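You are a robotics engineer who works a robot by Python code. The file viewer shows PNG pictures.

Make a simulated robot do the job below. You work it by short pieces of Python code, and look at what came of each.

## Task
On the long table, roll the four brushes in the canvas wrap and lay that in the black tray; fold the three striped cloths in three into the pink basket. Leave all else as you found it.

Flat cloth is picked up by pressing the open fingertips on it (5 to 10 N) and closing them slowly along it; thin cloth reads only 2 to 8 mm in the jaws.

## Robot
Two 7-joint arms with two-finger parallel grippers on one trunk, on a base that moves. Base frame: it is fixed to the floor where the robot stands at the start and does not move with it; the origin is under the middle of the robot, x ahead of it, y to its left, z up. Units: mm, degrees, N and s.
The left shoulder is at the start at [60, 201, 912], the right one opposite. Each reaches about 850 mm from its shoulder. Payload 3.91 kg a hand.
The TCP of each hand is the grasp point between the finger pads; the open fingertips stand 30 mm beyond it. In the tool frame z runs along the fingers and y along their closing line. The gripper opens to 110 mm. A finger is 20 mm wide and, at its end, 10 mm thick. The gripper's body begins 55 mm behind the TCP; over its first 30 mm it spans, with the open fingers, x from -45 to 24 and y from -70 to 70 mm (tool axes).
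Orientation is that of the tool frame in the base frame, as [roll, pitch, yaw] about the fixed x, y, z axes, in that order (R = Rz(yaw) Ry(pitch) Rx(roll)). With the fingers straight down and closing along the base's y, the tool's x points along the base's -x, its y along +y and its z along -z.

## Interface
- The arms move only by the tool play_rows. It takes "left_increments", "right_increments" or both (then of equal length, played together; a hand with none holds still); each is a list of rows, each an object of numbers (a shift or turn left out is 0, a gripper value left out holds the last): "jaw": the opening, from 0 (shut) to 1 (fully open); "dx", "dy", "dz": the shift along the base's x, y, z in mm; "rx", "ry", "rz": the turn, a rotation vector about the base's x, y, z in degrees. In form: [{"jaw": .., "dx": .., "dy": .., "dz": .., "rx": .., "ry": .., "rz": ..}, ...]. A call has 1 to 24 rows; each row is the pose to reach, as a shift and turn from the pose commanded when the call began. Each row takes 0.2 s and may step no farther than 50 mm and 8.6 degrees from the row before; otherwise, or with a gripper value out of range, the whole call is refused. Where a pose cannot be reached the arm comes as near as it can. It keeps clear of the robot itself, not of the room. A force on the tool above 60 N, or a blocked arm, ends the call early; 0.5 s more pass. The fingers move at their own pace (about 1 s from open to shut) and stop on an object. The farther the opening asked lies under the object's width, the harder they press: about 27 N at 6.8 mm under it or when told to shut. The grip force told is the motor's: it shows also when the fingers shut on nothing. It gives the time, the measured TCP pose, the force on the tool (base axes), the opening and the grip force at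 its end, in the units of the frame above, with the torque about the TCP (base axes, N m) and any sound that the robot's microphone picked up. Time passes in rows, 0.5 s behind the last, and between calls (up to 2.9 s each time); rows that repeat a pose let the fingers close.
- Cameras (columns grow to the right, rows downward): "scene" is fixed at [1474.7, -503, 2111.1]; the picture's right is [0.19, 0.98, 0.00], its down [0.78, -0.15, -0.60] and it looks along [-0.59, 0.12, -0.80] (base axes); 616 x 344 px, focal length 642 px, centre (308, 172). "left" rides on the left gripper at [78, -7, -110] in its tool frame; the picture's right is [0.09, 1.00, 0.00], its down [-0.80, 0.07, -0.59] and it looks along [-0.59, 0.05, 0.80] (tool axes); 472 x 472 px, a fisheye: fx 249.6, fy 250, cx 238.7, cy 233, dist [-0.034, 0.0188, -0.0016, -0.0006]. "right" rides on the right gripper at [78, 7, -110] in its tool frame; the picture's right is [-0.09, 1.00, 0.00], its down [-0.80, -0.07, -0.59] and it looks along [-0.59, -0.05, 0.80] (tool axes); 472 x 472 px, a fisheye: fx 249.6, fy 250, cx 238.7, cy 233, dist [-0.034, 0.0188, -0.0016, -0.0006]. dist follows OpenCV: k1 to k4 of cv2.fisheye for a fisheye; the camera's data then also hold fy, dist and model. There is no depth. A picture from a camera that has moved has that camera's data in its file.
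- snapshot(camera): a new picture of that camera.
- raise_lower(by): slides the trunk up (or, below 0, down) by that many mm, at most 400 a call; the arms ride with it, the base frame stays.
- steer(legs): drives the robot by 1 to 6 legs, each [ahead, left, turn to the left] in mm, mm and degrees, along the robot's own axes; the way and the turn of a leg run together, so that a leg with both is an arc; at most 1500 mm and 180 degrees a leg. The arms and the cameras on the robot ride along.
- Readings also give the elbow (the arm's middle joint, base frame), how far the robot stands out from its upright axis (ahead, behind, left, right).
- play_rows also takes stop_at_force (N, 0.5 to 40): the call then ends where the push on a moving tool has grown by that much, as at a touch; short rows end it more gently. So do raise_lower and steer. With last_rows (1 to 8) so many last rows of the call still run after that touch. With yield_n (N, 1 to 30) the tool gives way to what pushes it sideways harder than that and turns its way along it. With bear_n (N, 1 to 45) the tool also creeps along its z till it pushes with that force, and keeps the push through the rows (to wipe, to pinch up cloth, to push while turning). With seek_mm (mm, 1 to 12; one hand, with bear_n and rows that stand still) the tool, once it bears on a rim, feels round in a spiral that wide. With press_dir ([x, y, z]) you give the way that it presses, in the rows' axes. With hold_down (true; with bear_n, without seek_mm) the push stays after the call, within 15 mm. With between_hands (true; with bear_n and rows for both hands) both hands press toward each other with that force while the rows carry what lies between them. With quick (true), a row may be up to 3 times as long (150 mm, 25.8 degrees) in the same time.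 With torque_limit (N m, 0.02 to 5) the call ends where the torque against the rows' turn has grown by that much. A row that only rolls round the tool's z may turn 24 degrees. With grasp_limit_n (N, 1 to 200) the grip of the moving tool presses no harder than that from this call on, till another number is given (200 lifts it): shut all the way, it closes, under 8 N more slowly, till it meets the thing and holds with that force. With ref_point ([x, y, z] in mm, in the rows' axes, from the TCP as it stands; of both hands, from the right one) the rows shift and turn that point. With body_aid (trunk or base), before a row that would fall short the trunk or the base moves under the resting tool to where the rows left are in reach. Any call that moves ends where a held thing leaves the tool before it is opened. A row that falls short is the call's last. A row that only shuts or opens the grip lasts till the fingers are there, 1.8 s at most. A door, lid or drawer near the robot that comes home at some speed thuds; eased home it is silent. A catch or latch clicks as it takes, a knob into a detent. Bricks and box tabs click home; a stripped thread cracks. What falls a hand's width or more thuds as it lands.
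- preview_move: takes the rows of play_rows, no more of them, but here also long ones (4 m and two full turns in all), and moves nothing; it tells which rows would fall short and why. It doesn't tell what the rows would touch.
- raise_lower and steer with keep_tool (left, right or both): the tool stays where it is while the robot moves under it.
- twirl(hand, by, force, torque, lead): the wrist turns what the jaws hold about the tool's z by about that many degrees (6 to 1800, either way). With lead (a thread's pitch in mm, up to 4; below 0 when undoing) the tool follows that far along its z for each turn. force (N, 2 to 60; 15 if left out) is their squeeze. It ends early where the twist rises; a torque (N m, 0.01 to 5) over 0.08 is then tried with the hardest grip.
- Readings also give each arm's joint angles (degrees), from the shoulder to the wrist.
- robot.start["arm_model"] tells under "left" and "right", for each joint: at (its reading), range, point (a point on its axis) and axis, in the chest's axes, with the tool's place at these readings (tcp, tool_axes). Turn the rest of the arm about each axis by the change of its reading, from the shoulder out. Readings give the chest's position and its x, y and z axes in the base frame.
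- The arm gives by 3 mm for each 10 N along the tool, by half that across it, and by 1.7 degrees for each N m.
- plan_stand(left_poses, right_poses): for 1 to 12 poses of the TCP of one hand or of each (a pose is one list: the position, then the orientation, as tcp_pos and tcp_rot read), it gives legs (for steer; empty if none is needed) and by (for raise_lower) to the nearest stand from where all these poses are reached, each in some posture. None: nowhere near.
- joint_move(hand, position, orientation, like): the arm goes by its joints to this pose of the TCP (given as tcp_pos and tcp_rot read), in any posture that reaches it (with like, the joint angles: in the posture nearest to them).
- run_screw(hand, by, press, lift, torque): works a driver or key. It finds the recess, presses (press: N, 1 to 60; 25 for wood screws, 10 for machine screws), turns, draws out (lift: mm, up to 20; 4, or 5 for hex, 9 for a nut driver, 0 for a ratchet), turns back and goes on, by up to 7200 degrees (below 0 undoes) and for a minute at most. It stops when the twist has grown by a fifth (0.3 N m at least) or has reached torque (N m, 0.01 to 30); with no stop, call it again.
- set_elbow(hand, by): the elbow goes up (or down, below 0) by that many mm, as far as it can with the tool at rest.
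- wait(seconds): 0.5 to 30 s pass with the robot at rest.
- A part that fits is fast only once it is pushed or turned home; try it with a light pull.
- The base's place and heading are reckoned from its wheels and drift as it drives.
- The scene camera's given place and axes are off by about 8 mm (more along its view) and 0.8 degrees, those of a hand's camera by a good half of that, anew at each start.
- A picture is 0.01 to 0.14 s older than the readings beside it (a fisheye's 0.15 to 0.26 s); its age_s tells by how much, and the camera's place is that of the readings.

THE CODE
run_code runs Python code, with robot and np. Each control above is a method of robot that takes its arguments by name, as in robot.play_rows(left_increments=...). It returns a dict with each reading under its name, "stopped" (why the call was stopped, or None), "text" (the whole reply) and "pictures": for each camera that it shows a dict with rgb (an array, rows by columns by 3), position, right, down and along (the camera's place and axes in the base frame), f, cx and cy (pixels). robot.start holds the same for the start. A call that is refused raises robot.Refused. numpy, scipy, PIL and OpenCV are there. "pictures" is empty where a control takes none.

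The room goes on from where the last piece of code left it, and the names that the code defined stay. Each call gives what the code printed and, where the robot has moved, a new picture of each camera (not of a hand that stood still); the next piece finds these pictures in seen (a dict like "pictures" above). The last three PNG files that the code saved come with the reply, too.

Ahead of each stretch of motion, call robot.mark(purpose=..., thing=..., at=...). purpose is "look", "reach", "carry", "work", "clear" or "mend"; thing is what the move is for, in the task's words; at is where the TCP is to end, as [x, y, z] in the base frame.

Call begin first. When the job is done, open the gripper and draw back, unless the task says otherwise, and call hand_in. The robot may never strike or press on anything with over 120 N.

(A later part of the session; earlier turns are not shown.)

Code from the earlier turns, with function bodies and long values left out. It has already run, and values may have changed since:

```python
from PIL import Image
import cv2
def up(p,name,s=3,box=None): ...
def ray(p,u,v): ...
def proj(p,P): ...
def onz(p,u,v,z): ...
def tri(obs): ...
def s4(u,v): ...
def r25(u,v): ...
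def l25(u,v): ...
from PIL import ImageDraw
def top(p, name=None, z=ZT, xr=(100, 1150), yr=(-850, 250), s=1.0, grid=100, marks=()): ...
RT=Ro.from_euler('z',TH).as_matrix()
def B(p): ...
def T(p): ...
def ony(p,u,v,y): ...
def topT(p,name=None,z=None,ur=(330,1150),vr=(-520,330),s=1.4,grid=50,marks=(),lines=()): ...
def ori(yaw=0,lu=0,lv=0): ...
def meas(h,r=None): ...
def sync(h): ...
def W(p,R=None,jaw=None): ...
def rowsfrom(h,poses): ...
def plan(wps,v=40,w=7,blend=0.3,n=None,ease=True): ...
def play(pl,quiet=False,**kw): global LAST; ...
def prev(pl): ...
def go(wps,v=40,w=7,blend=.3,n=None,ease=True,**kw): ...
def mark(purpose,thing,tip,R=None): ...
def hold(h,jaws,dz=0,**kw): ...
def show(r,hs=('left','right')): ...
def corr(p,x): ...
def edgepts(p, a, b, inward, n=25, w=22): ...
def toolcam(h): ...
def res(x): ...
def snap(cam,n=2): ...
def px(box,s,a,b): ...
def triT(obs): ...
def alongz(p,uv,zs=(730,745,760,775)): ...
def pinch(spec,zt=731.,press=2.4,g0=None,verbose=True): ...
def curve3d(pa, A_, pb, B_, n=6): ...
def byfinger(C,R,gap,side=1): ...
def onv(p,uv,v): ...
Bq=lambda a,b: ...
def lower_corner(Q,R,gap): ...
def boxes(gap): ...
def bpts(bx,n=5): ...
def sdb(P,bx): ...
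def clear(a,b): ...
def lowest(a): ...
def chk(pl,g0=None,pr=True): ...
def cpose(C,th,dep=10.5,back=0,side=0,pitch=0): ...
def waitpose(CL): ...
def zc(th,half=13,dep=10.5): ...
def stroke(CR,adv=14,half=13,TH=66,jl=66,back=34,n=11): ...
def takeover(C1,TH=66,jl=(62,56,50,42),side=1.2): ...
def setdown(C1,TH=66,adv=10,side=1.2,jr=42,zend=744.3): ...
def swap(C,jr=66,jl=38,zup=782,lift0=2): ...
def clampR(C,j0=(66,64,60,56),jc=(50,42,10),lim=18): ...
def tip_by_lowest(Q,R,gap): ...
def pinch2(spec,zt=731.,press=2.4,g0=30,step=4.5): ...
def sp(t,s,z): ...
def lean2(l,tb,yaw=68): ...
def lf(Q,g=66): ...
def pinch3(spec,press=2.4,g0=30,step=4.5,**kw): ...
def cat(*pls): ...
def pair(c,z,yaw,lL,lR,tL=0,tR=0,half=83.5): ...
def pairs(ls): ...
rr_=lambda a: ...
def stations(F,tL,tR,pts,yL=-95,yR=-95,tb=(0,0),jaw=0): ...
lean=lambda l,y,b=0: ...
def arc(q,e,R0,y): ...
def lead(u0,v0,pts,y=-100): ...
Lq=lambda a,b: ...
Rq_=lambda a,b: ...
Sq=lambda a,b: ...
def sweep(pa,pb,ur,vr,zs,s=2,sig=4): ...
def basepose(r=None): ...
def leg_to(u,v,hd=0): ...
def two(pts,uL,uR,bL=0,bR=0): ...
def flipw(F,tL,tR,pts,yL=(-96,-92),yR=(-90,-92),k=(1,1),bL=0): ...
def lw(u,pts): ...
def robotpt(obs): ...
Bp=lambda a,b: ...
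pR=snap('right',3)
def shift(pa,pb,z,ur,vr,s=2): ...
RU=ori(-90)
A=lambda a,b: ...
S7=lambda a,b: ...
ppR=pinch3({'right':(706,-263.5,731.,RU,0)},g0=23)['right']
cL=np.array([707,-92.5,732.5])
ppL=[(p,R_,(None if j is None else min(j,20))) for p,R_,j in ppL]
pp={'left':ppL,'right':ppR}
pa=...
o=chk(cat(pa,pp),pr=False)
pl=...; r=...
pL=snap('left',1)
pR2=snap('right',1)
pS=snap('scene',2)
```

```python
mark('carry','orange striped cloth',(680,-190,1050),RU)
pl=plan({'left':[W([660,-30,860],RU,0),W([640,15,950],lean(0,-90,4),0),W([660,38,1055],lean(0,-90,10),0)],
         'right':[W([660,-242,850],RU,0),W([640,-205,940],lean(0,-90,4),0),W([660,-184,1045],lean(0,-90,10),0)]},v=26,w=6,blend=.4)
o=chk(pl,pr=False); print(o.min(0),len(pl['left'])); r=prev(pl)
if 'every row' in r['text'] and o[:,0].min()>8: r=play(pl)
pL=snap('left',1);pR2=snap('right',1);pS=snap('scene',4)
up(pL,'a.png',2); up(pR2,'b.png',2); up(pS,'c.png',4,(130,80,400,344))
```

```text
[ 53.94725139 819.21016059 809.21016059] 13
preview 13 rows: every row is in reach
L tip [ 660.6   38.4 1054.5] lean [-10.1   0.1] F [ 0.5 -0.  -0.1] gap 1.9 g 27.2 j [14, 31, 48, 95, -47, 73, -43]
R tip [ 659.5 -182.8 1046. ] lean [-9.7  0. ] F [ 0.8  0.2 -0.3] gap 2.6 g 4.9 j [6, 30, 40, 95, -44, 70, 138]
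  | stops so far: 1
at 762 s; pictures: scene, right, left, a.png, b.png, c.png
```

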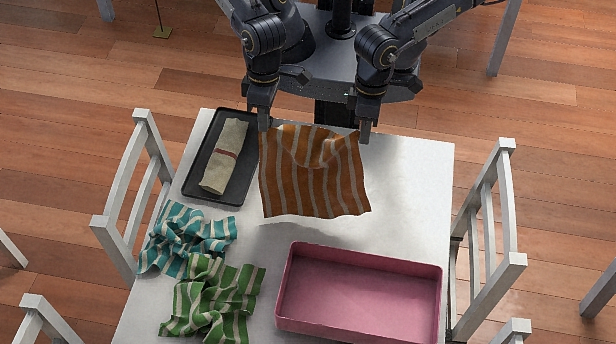

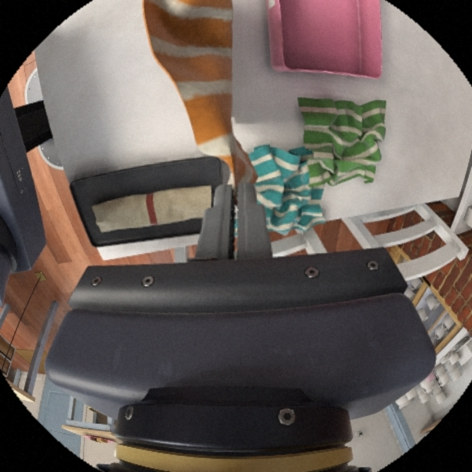

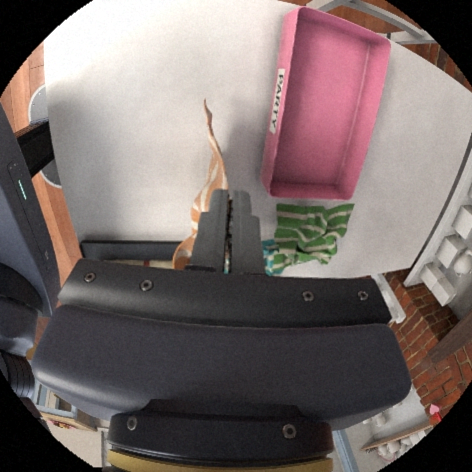

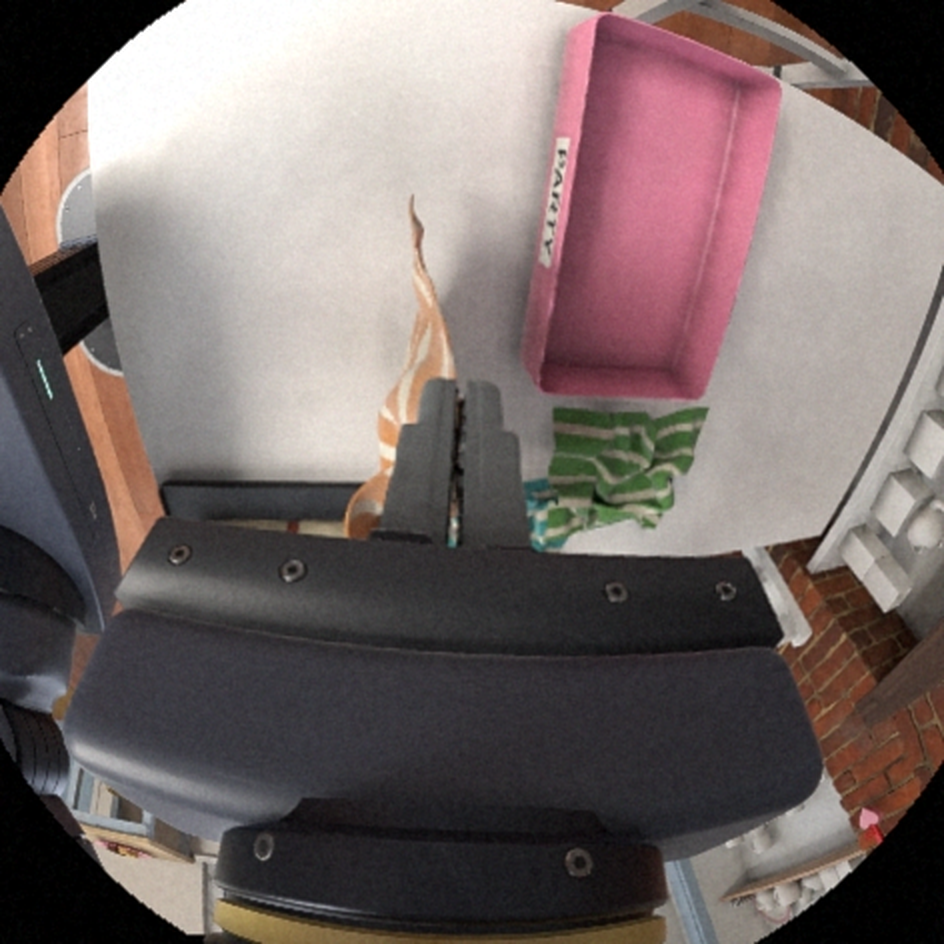

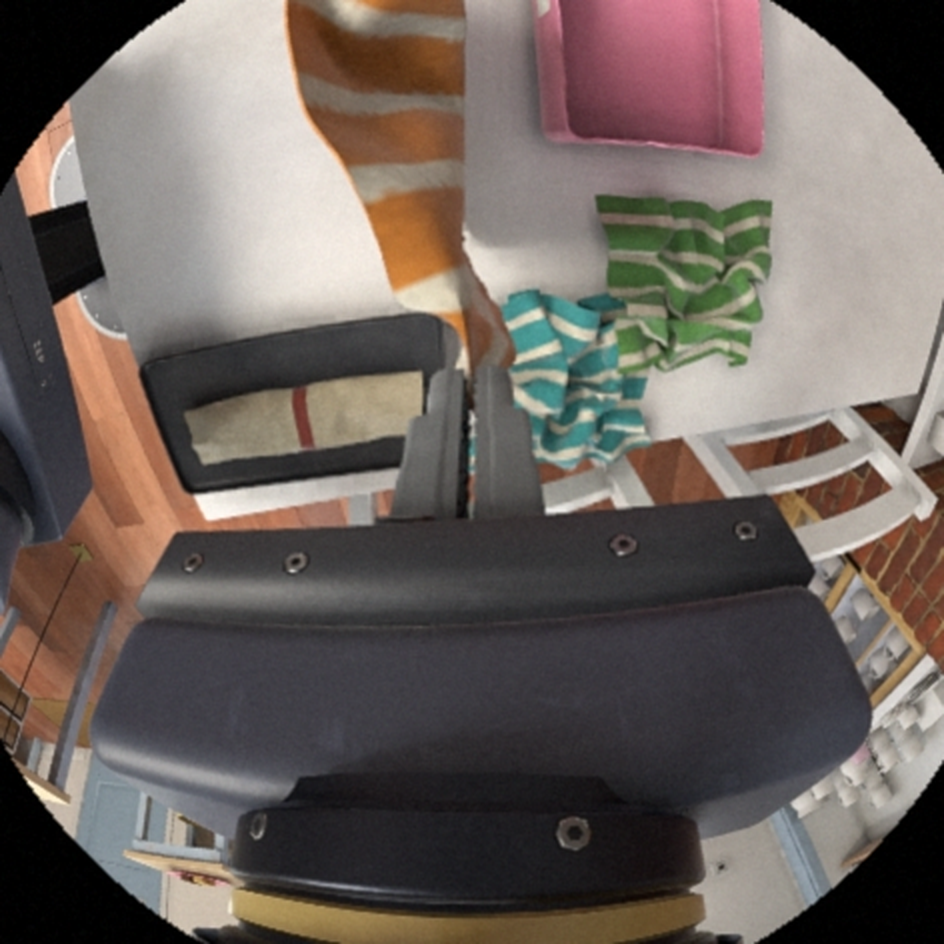

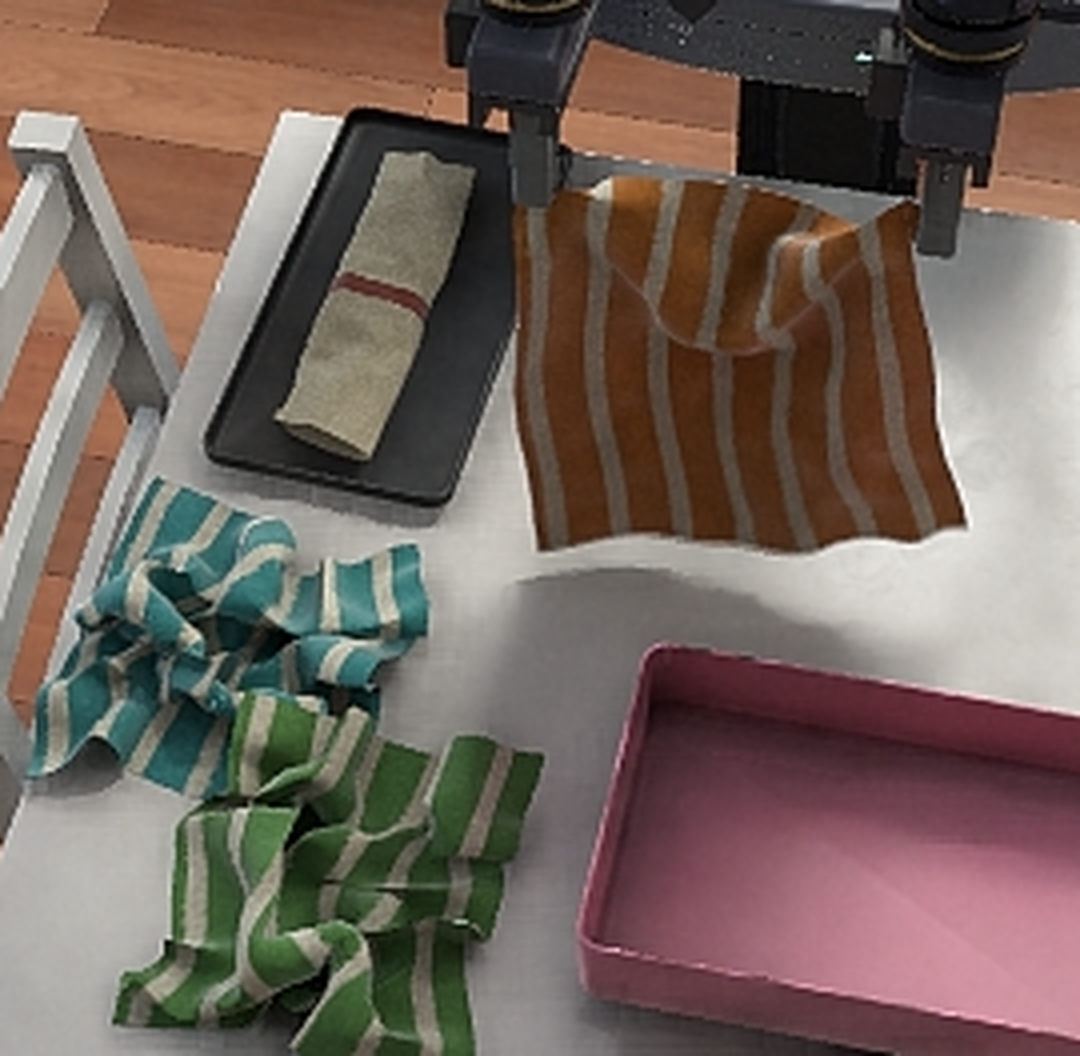

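```python
def frontT(p,name,u,vr,zr,s=2.4,grid=25):
    zs=np.arange(zr[1],zr[0],-1/s); vs=np.arange(vr[1],vr[0],-1/s)
    Z,V=np.meshgrid(zs,vs,indexing='ij')
    uv=proj(p,np.stack([np.full_like(Z,u),V,Z],-1)@RT.T).astype(np.float32)
    I=Image.fromarray(cv2.remap(p['rgb'],uv[...,0],uv[...,1],cv2.INTER_CUBIC)); d=ImageDraw.Draw(I,'RGBA')
    for x in range(int(np.ceil(zr[0]/grid))*grid,int(zr[1])+1,grid):
        r_=(zr[1]-x)*s; d.line([(0,r_),(I.width,r_)],fill=(0,255,255,70)); d.text((2,r_+1),str(x),fill=(255,0,0,255),font_size=14)
    for y in range(int(np.ceil(vr[0]/grid))*grid,int(vr[1])+1,grid):
        c=(vr[1]-y)*s; d.line([(c,0),(c,I.height)],fill=(0,255,255,70)); d.text((c+2,2),str(y),fill=(255,0,0,255),font_size=14)
    I.save(name)
frontT(pS,'a.png',660,(-250,110),(700,1100))
S4=lambda a,b:(130+a/4-.375,80+b/4-.375)
print('bottom left',triT([(pS,S4(968,528)),(pL,(412/2-.25,194/2-.25))]))
print('bottom right',triT([(pS,S4(538,551)),(pR2,(464/2-.25,232/2-.25))]))
```

```text
bottom left (array([660.9,  80.1, 792.8]), [0.7, 0.7])
bottom right (array([ 701. , -181.3,  749.5]), [2.4, 2.4])
at 762 s; pictures: a.png
```

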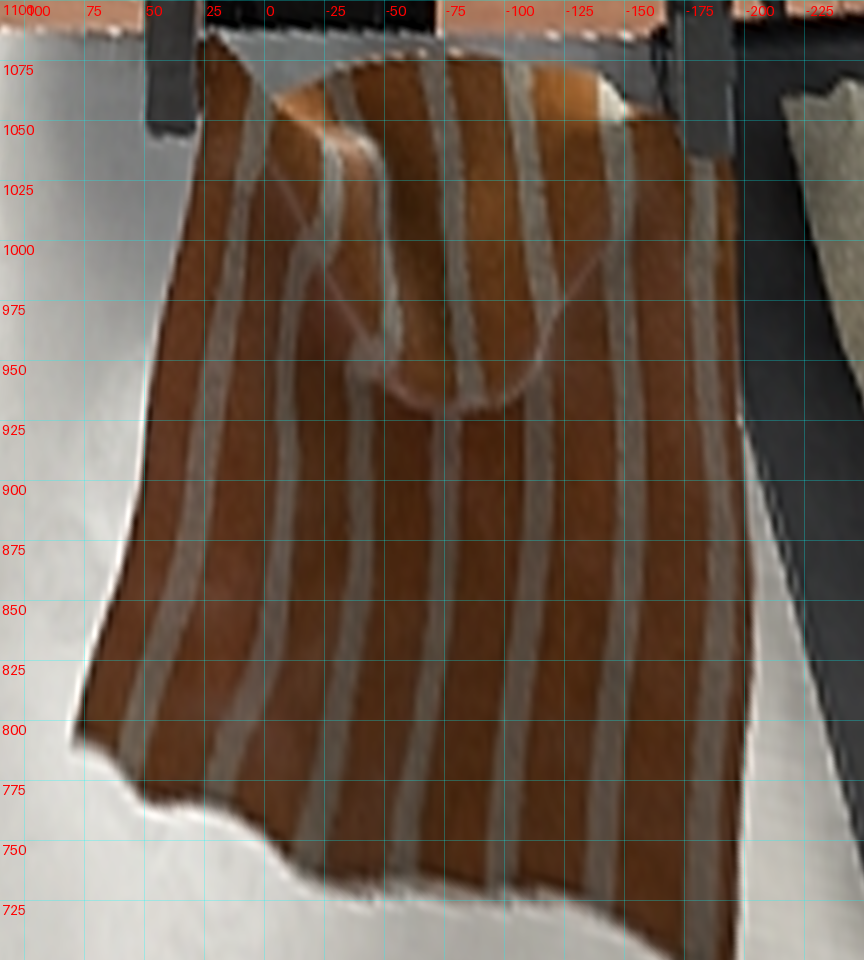

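```python
mark('carry','orange striped cloth',(922,-54,1050),lean(0,-90,28))
pl=plan({'left':[W([690,110,1085],lean(0,-90,14),0),W([830,205,1085],lean(0,-90,24),0),W([915,214,1078],lean(0,-90,28),0),W([920,214,1030],lean(0,-90,28),0)],
         'right':[W([690,-140,1118],lean(0,-90,14),0),W([830,-60,1120],lean(0,-90,24),0),W([915,-53,1113],lean(0,-90,28),0),W([920,-53,1065],lean(0,-90,28),0)]},v=24,w=6,blend=.5)
o=chk(pl,pr=False); print(o.min(0),len(pl['left'])); r=prev(pl)
if 'every row' in r['text'] and o[:,0].min()>8: r=play(pl); print(T(r['left_elbow']),T(r['right_elbow']))
pL=snap('left',1);pR2=snap('right',1);pS=snap('scene',4)
up(pL,'a.png',2); up(pR2,'b.png',2); up(pS,'c.png',4,(230,120,500,344))
```

```text
[  81.04070584 1024.85928639 1053.46045873] 18
preview 18 rows: every row is in reach
L tip [ 920.6  214.4 1027.9] lean [-28.    0.3] F [ 1.4 -2.8  0.7] gap 1.9 g 26.5 j [19, 56, 44, 45, -60, 64, -78]
R tip [ 921.   -49.1 1064.8] lean [-28.   -0.1] F [ 0.2  2.6 -1. ] gap 2.2 g 4.0 j [-23, 76, 32, 14, -61, 78, 118]
  | stops so far: 1
[ 499.22295561  269.78962284 1228.        ] [ 536.71752296 -191.89658815 1206.        ]
at 768 s; pictures: scene, right, left, a.png, b.png, c.png
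```

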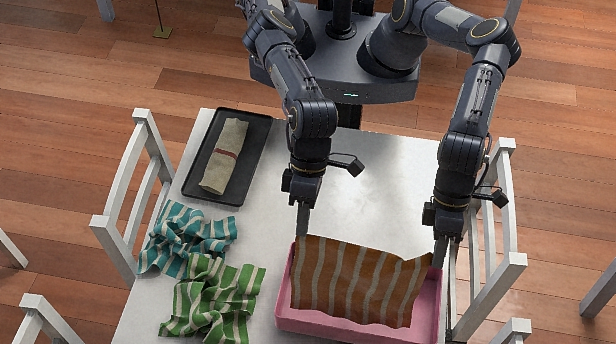

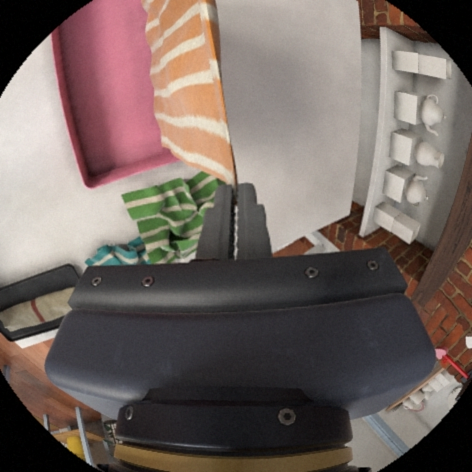

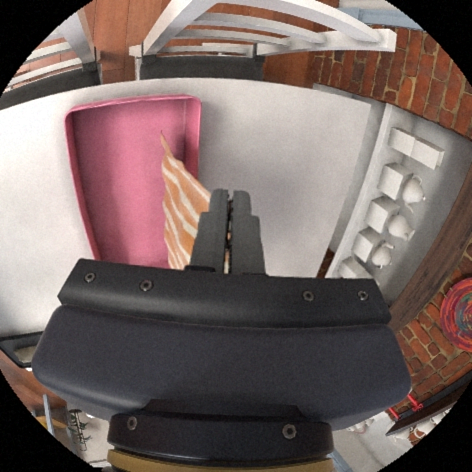

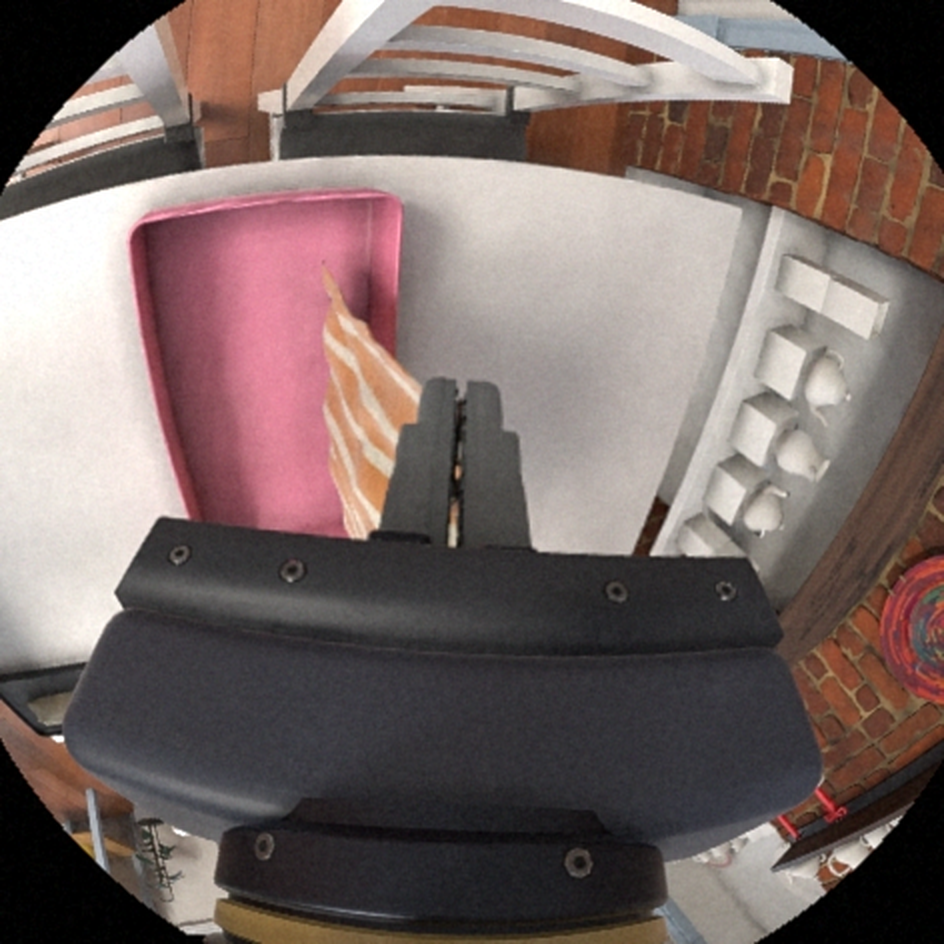

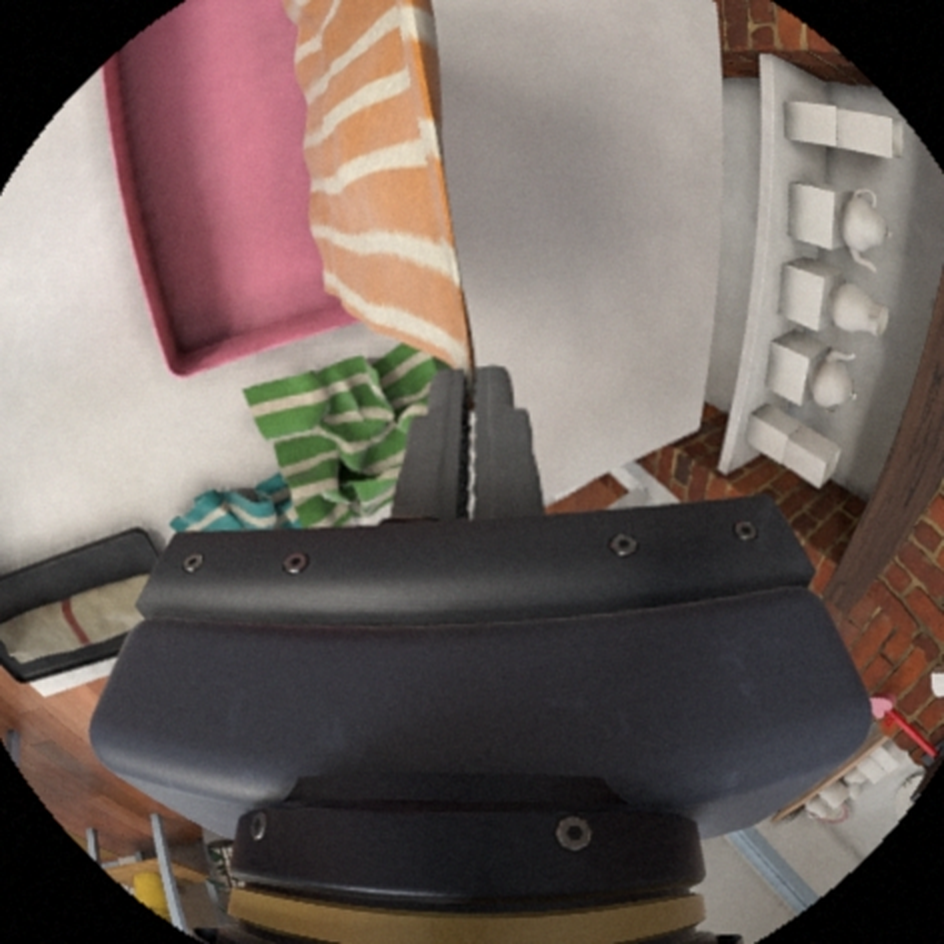

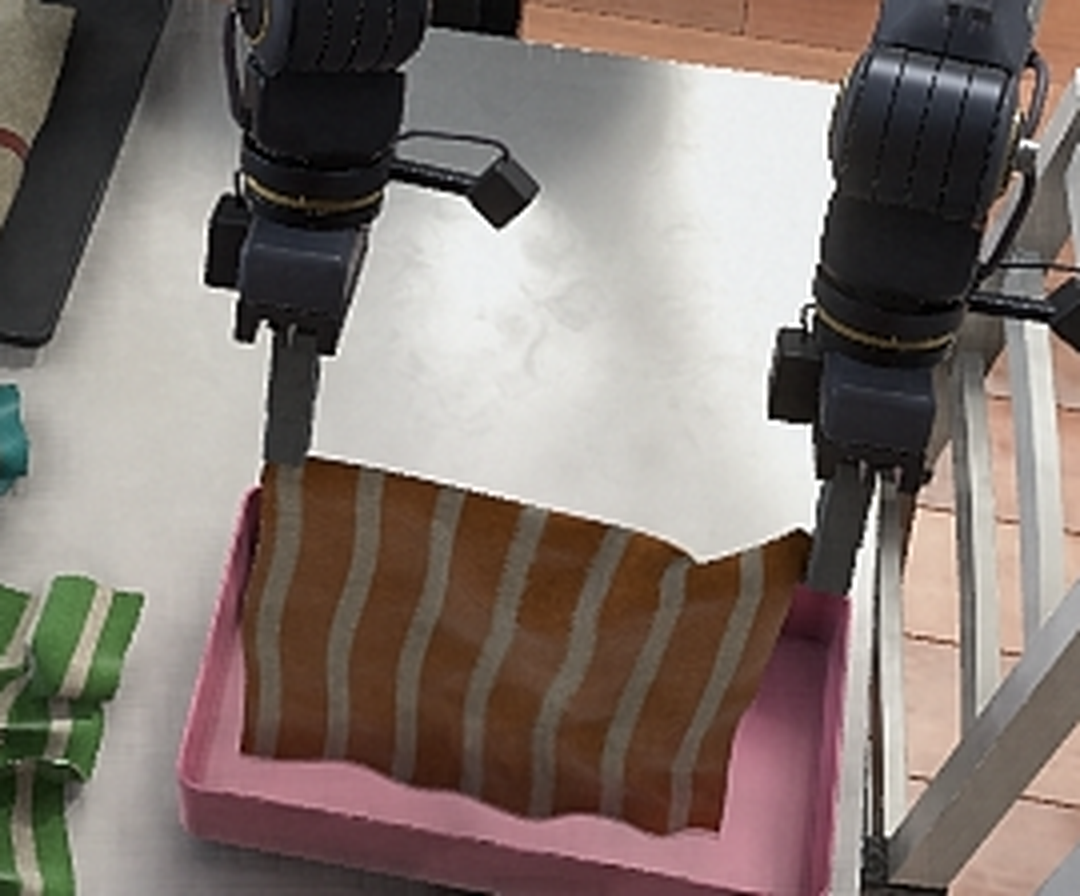

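```python
frontT(pS,'a.png',920,(-110,280),(720,1100))
S4=lambda a,b:(230+a/4-.375,120+b/4-.375)
print('bottom left',triT([(pS,S4(720,830)),(pL,(323/2-.25,261/2-.25))]))
print('bottom right',triT([(pS,S4(240,752)),(pR2,(325/2-.25,288/2-.25))]))
```

```text
bottom left (array([933.8, 201.8, 766.6]), [0.7, 0.7])
bottom right (array([932.3, -73.1, 754.5]), [2.4, 2.4])
at 768 s; pictures: a.png
```

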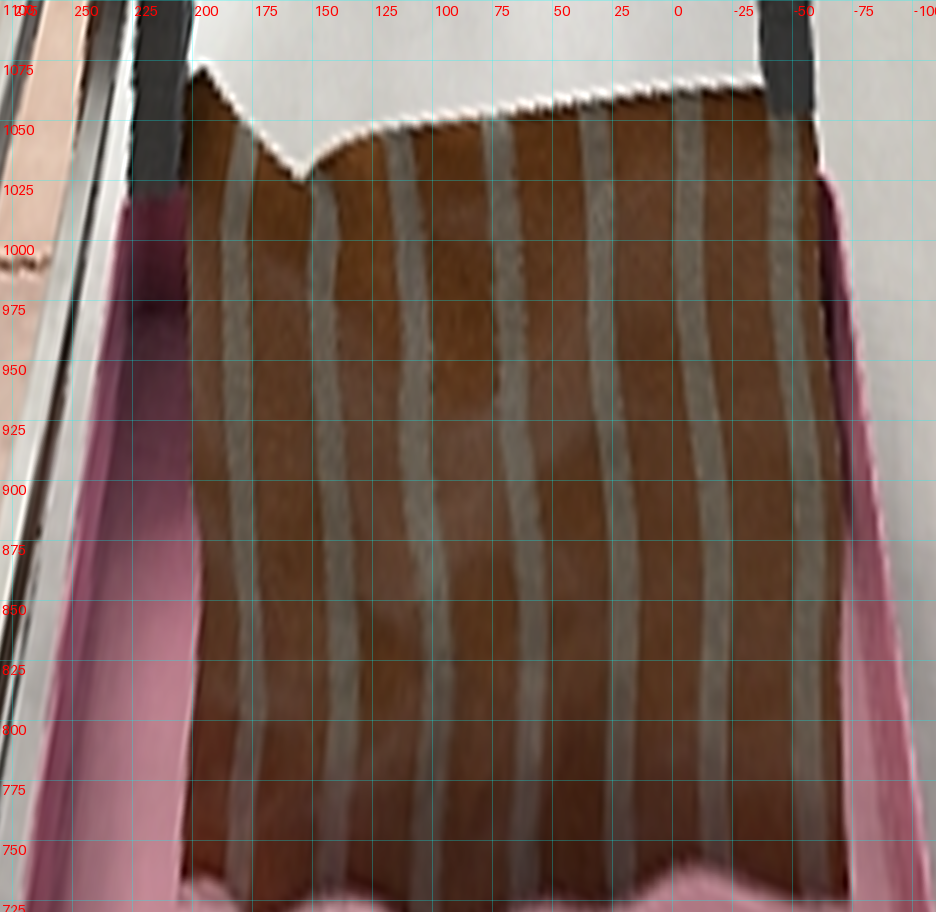

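```python
vL,vR=226,-36
def zz(pts,dzL=-44,duL=0):
    w={'left':[],'right':[]}
    for U,z,b in pts:
        u=U-12*b/28
        w['left'].append(W([u+duL,vL,z+dzL],lean(0,-90,b),0)); w['right'].append(W([u,vR,z],lean(0,-90,b+1),0))
    return w
mark('work','orange striped cloth',(815,vR,930),lean(0,-90,18))
pl=plan(zz([(939,1056,31),(932,1040,30),(822,930,18)]),v=16,w=4,blend=.25)
o=chk(pl,pr=False); print(o.min(0),len(pl['left'])); r=prev(pl)
if 'every row' in r['text']: r=play(pl)
pL=snap('left',1);pR2=snap('right',1);pS=snap('scene',3)
up(pL,'a.png',3,(60,40,330,280)); up(pR2,'b.png',3,(60,0,330,280)); up(pS,'c.png',5,(260,180,460,344))
```

```text
[120.2061955  882.61626391 926.38619349] 14
preview 14 rows: every row is in reach
L tip [814.4 226.4 885.2] lean [-18.6   0.3] F [ 0.9 -1.6  0.8] gap 1.9 g 27.0 j [32, 53, 38, 76, -62, 51, -67]
R tip [813.7 -33.6 930.5] lean [-19.1   0.5] F [ 0.1  1.5 -0.8] gap 2.2 g 4.3 j [-14, 66, 29, 60, -62, 63, 145]
  | stops so far: 1
at 772 s; pictures: scene, right, left, a.png, b.png, c.png
```

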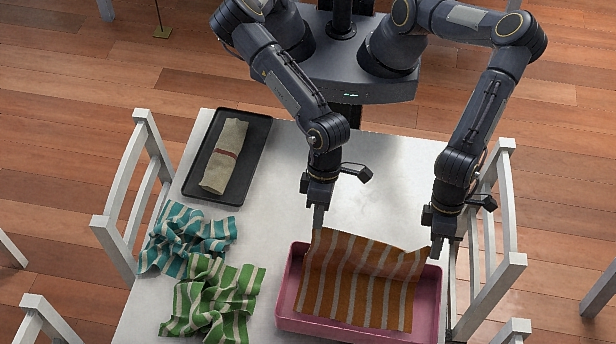

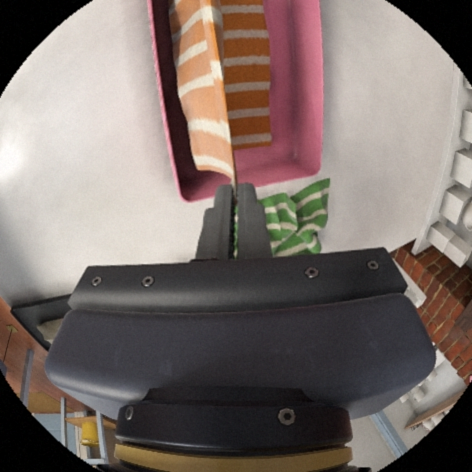

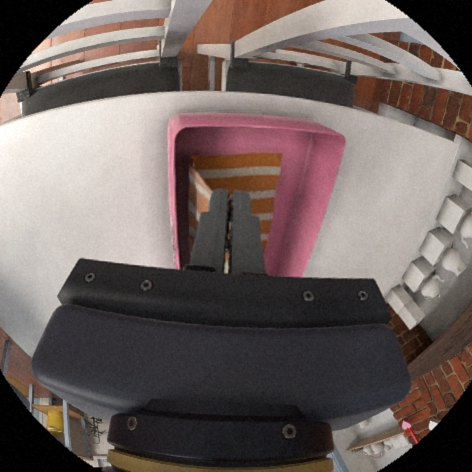

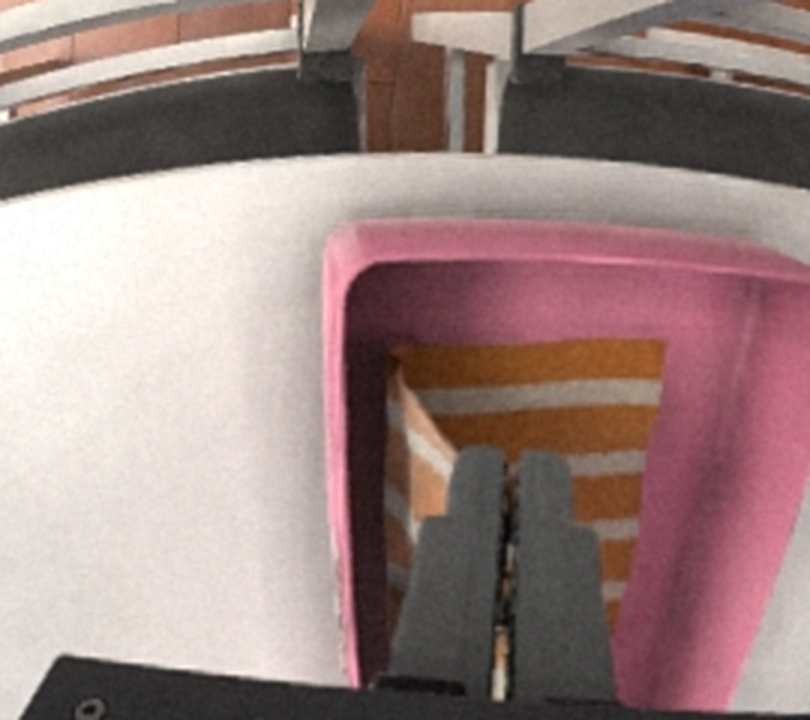

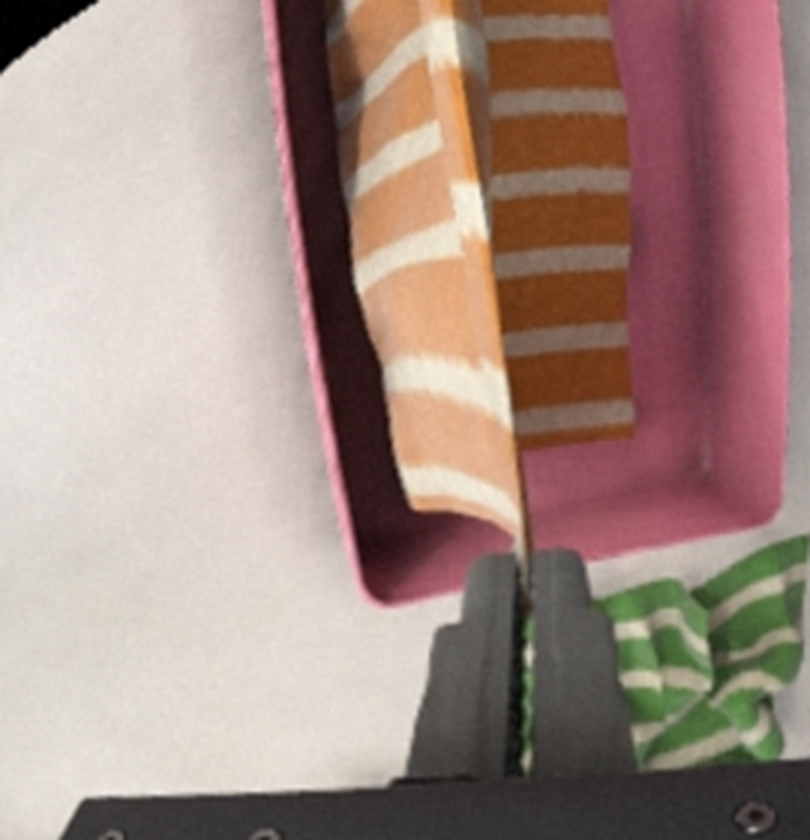

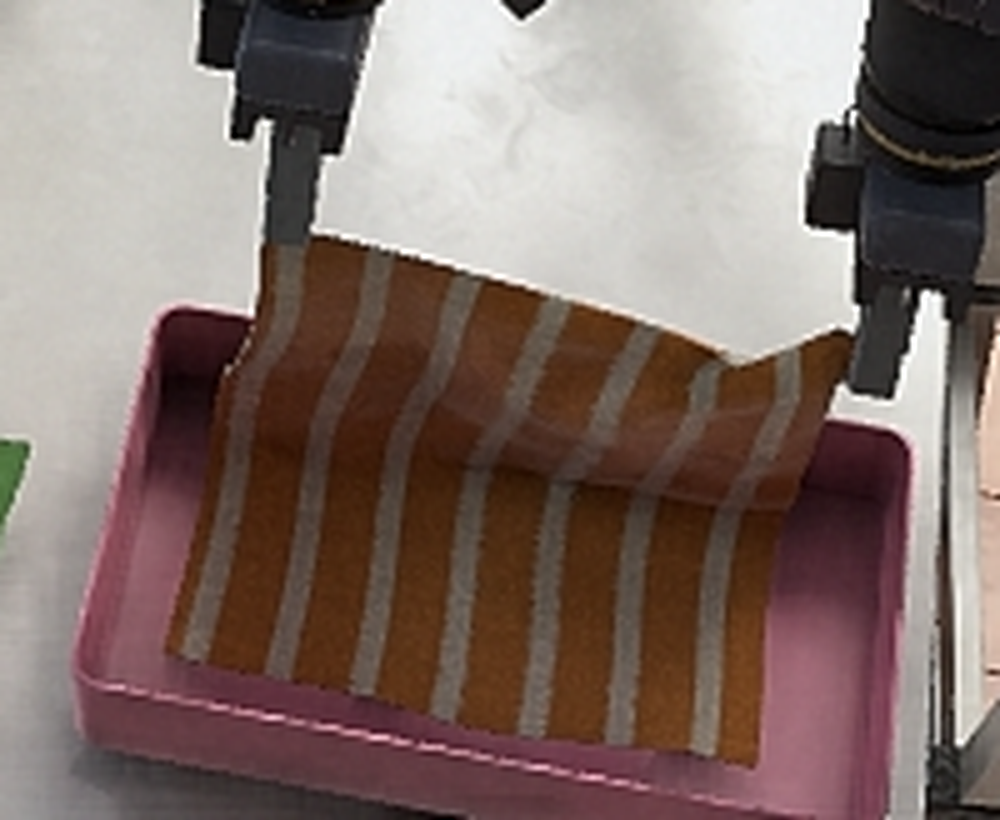

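```python
topT(pS,'a.png',z=735,ur=(760,990),vr=(-110,270),s=2.8,grid=20)
topT(pL,'b.png',z=735,ur=(760,990),vr=(80,280),s=3.6,grid=20)
topT(pR2,'c.png',z=735,ur=(760,990),vr=(-120,160),s=3.4,grid=20)
```

```text
at 772 s; pictures: a.png, b.png, c.png
```

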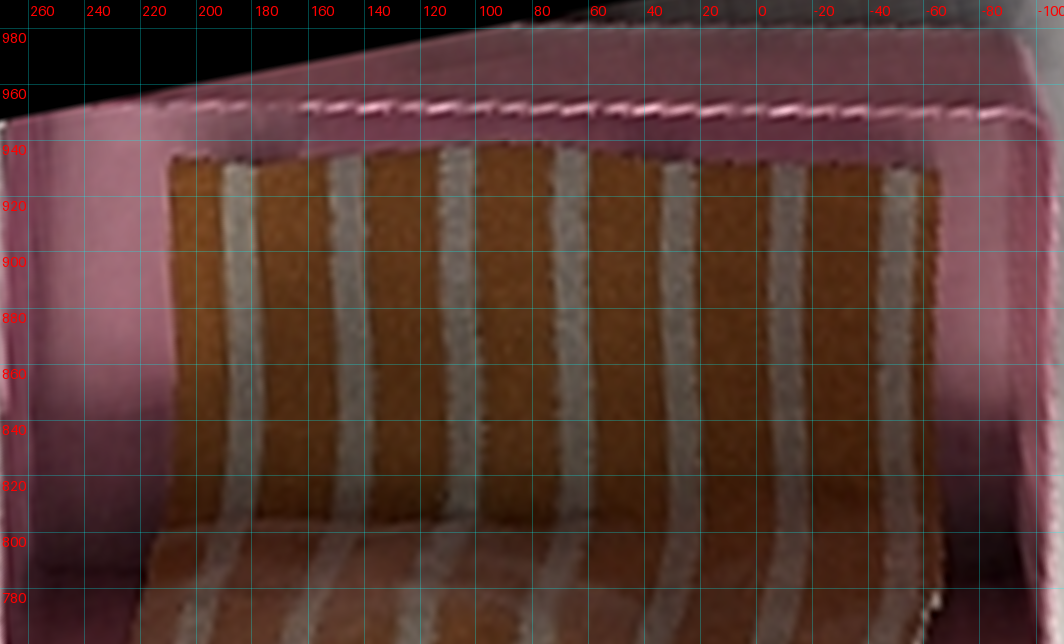

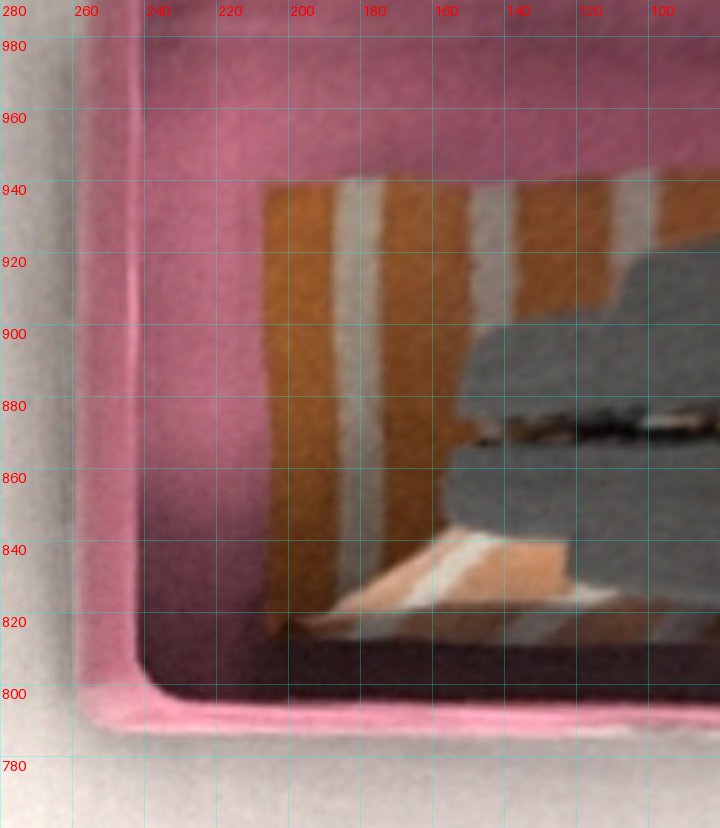

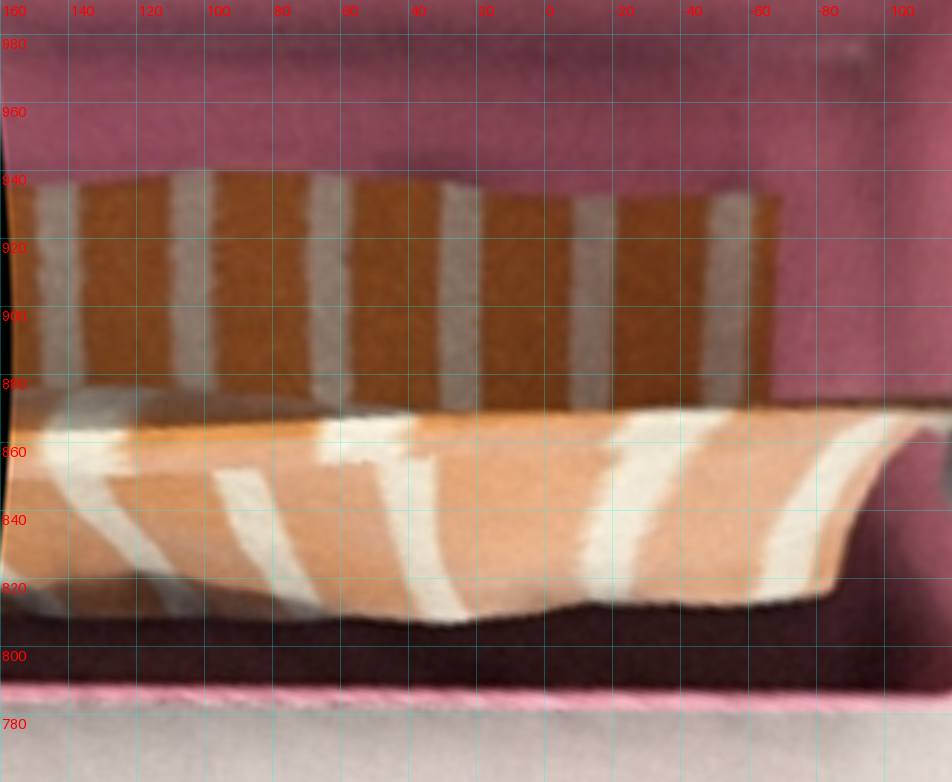

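```python
def zt(pts,dzL=-44,duL=0):
    w={'left':[],'right':[]}
    for u,z,b in pts:
        w['left'].append(W([u+duL,vL,z+dzL],lean(0,-90,b),0)); w['right'].append(W([u,vR,z],lean(0,-90,b+1),0))
    return w
vR=-35
pl=plan(zt([(860,890,22),(927,826,28)]),v=16,w=4,blend=.25)
o=chk(pl,pr=False); print(o.min(0),len(pl['left'])); r=prev(pl)
if 'every row' in r['text']: r=play(pl)
pL=snap('left',1);pR2=snap('right',1);pS=snap('scene',3)
up(pL,'a.png',3,(60,40,330,280)); topT(pR2,'b.png',z=740,ur=(760,990),vr=(-120,160),s=3.4,grid=20); up(pS,'c.png',5,(260,180,460,344))
```

```text
[119.41217826 776.85928639 820.61861322] 12
preview 12 rows: every row is in reach
L tip [927.4 227.  780.5] lean [-28.    0.3] F [ 1.2 -2.   1.3] gap 1.9 g 26.5 j [25, 76, 35, 47, -67, 40, -75]
R tip [926.6 -32.9 826.7] lean [-28.6   0.1] F [ 0.2  1.8 -0.6] gap 2.2 g 4.3 j [-14, 89, 26, 30, -68, 53, 134]
  | stops so far: 1
at 775 s; pictures: scene, right, left, a.png, b.png, c.png
```

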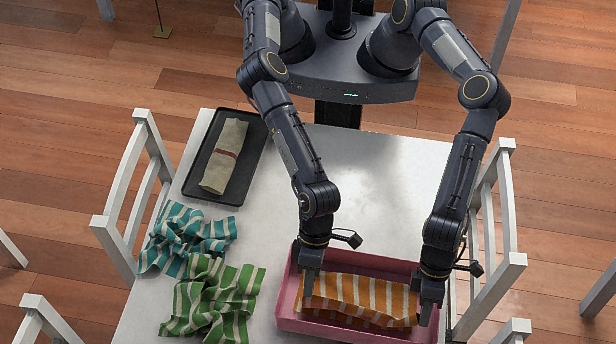

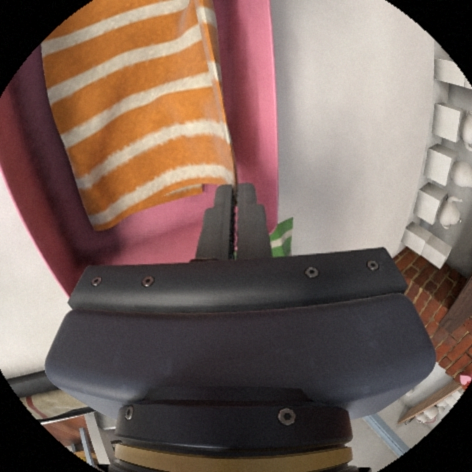

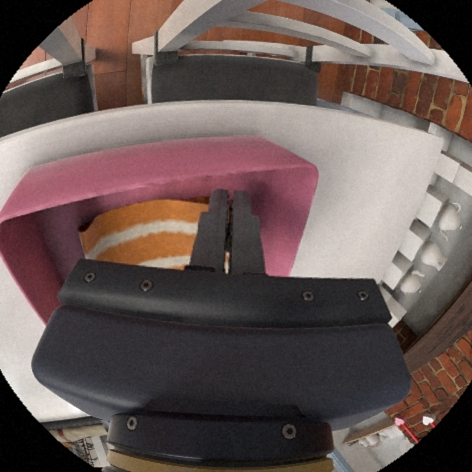

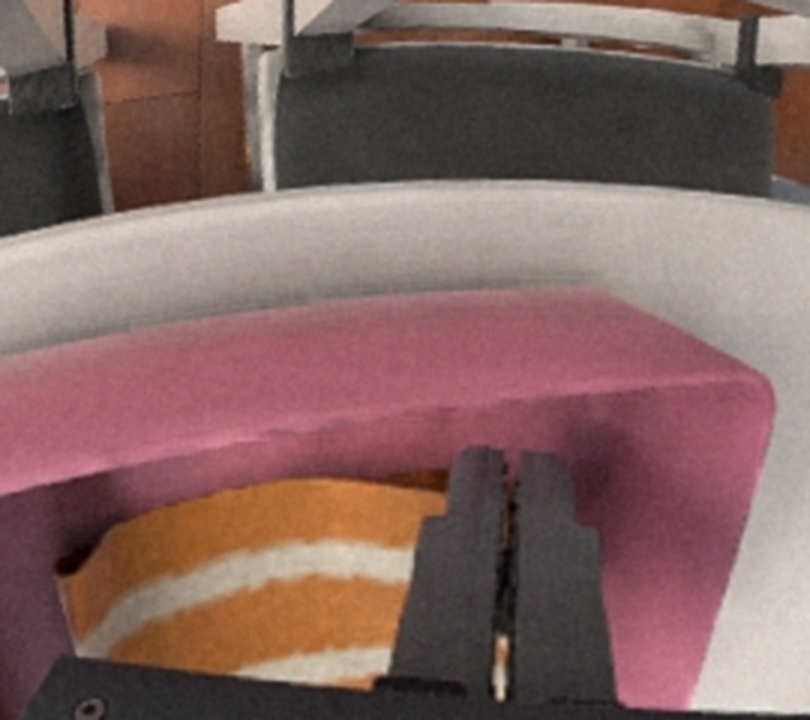

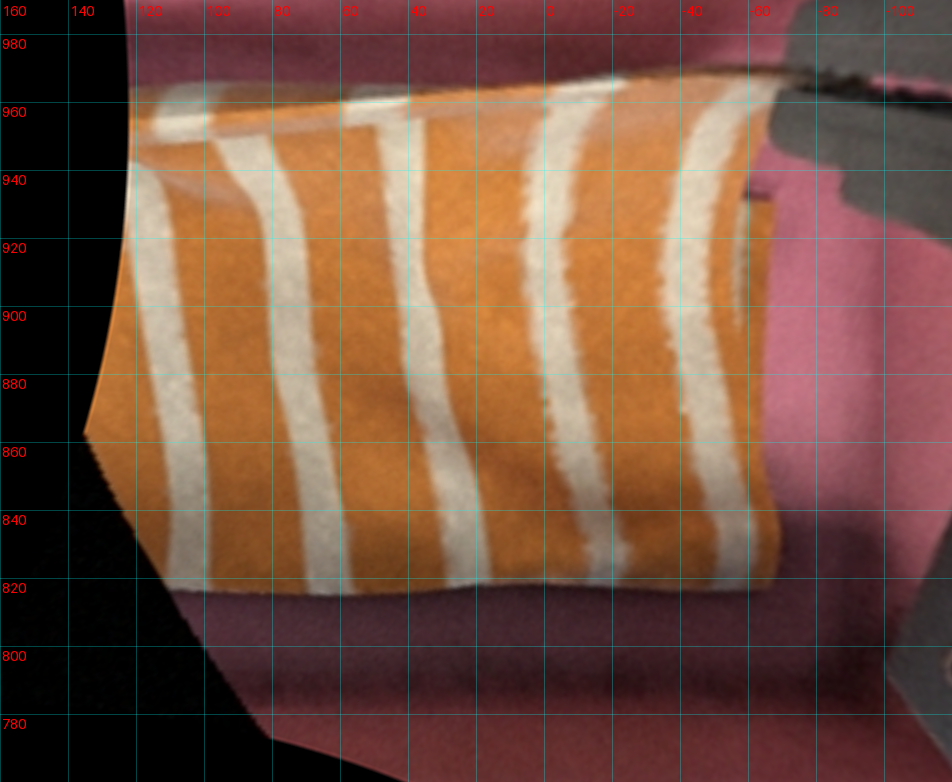

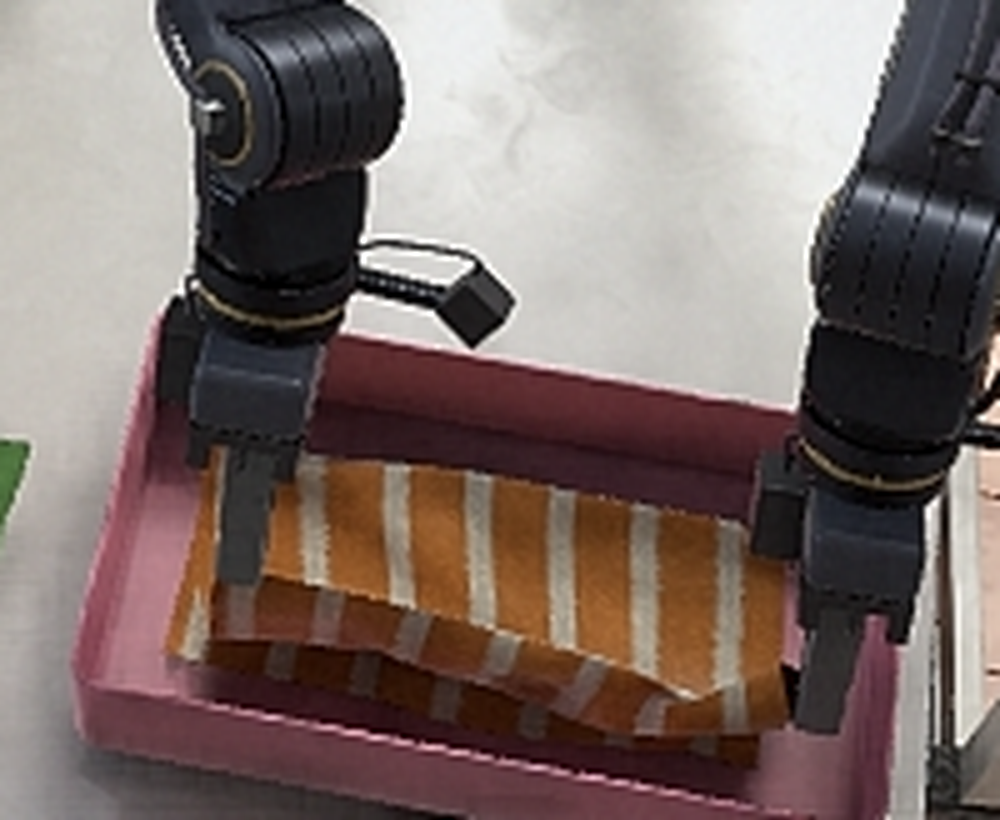

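```python
w={'right':[W([916,vR,798],lean(0,-90,26),0),W([888,vR,766],lean(0,-90,19),0),W([858,vR-1,748],lean(0,-90,13),0)],
   'left':[W([917,vL,762],lean(0,-90,23),0),W([890,vL,750],lean(0,-90,10),0),W([860,vL-1,748],lean(0,-90,0),0)]}
pl=plan(w,v=14,w=4.5,blend=.25)
o=chk(pl,pr=False); print(o.min(0),len(pl['left'])); r=prev(pl)
if 'every row' in r['text']: r=play(pl)
pL=snap('left',1);pR2=snap('right',1);pS=snap('scene',3)
up(pL,'a.png',3,(90,40,400,280)); up(pR2,'b.png',2.6,(60,0,420,280)); up(pS,'c.png',5,(260,180,460,344))
```

```text
[116.        748.        745.5030433] 10
preview 10 rows: every row is in reach
L tip [860.2 225.5 747.5] lean [-0.4  0.3] F [ 0.1  0.1 -0.2] gap 1.9 g 27.0 j [18, 86, 37, 22, -59, 74, -90]
R tip [857.7 -34.7 748.7] lean [-13.    0.1] F [0.3 0.3 0.1] gap 2.2 g 4.4 j [-12, 94, 28, 31, -61, 60, 130]
  | stops so far: 1
at 778 s; pictures: scene, right, left, a.png, b.png, c.png
```

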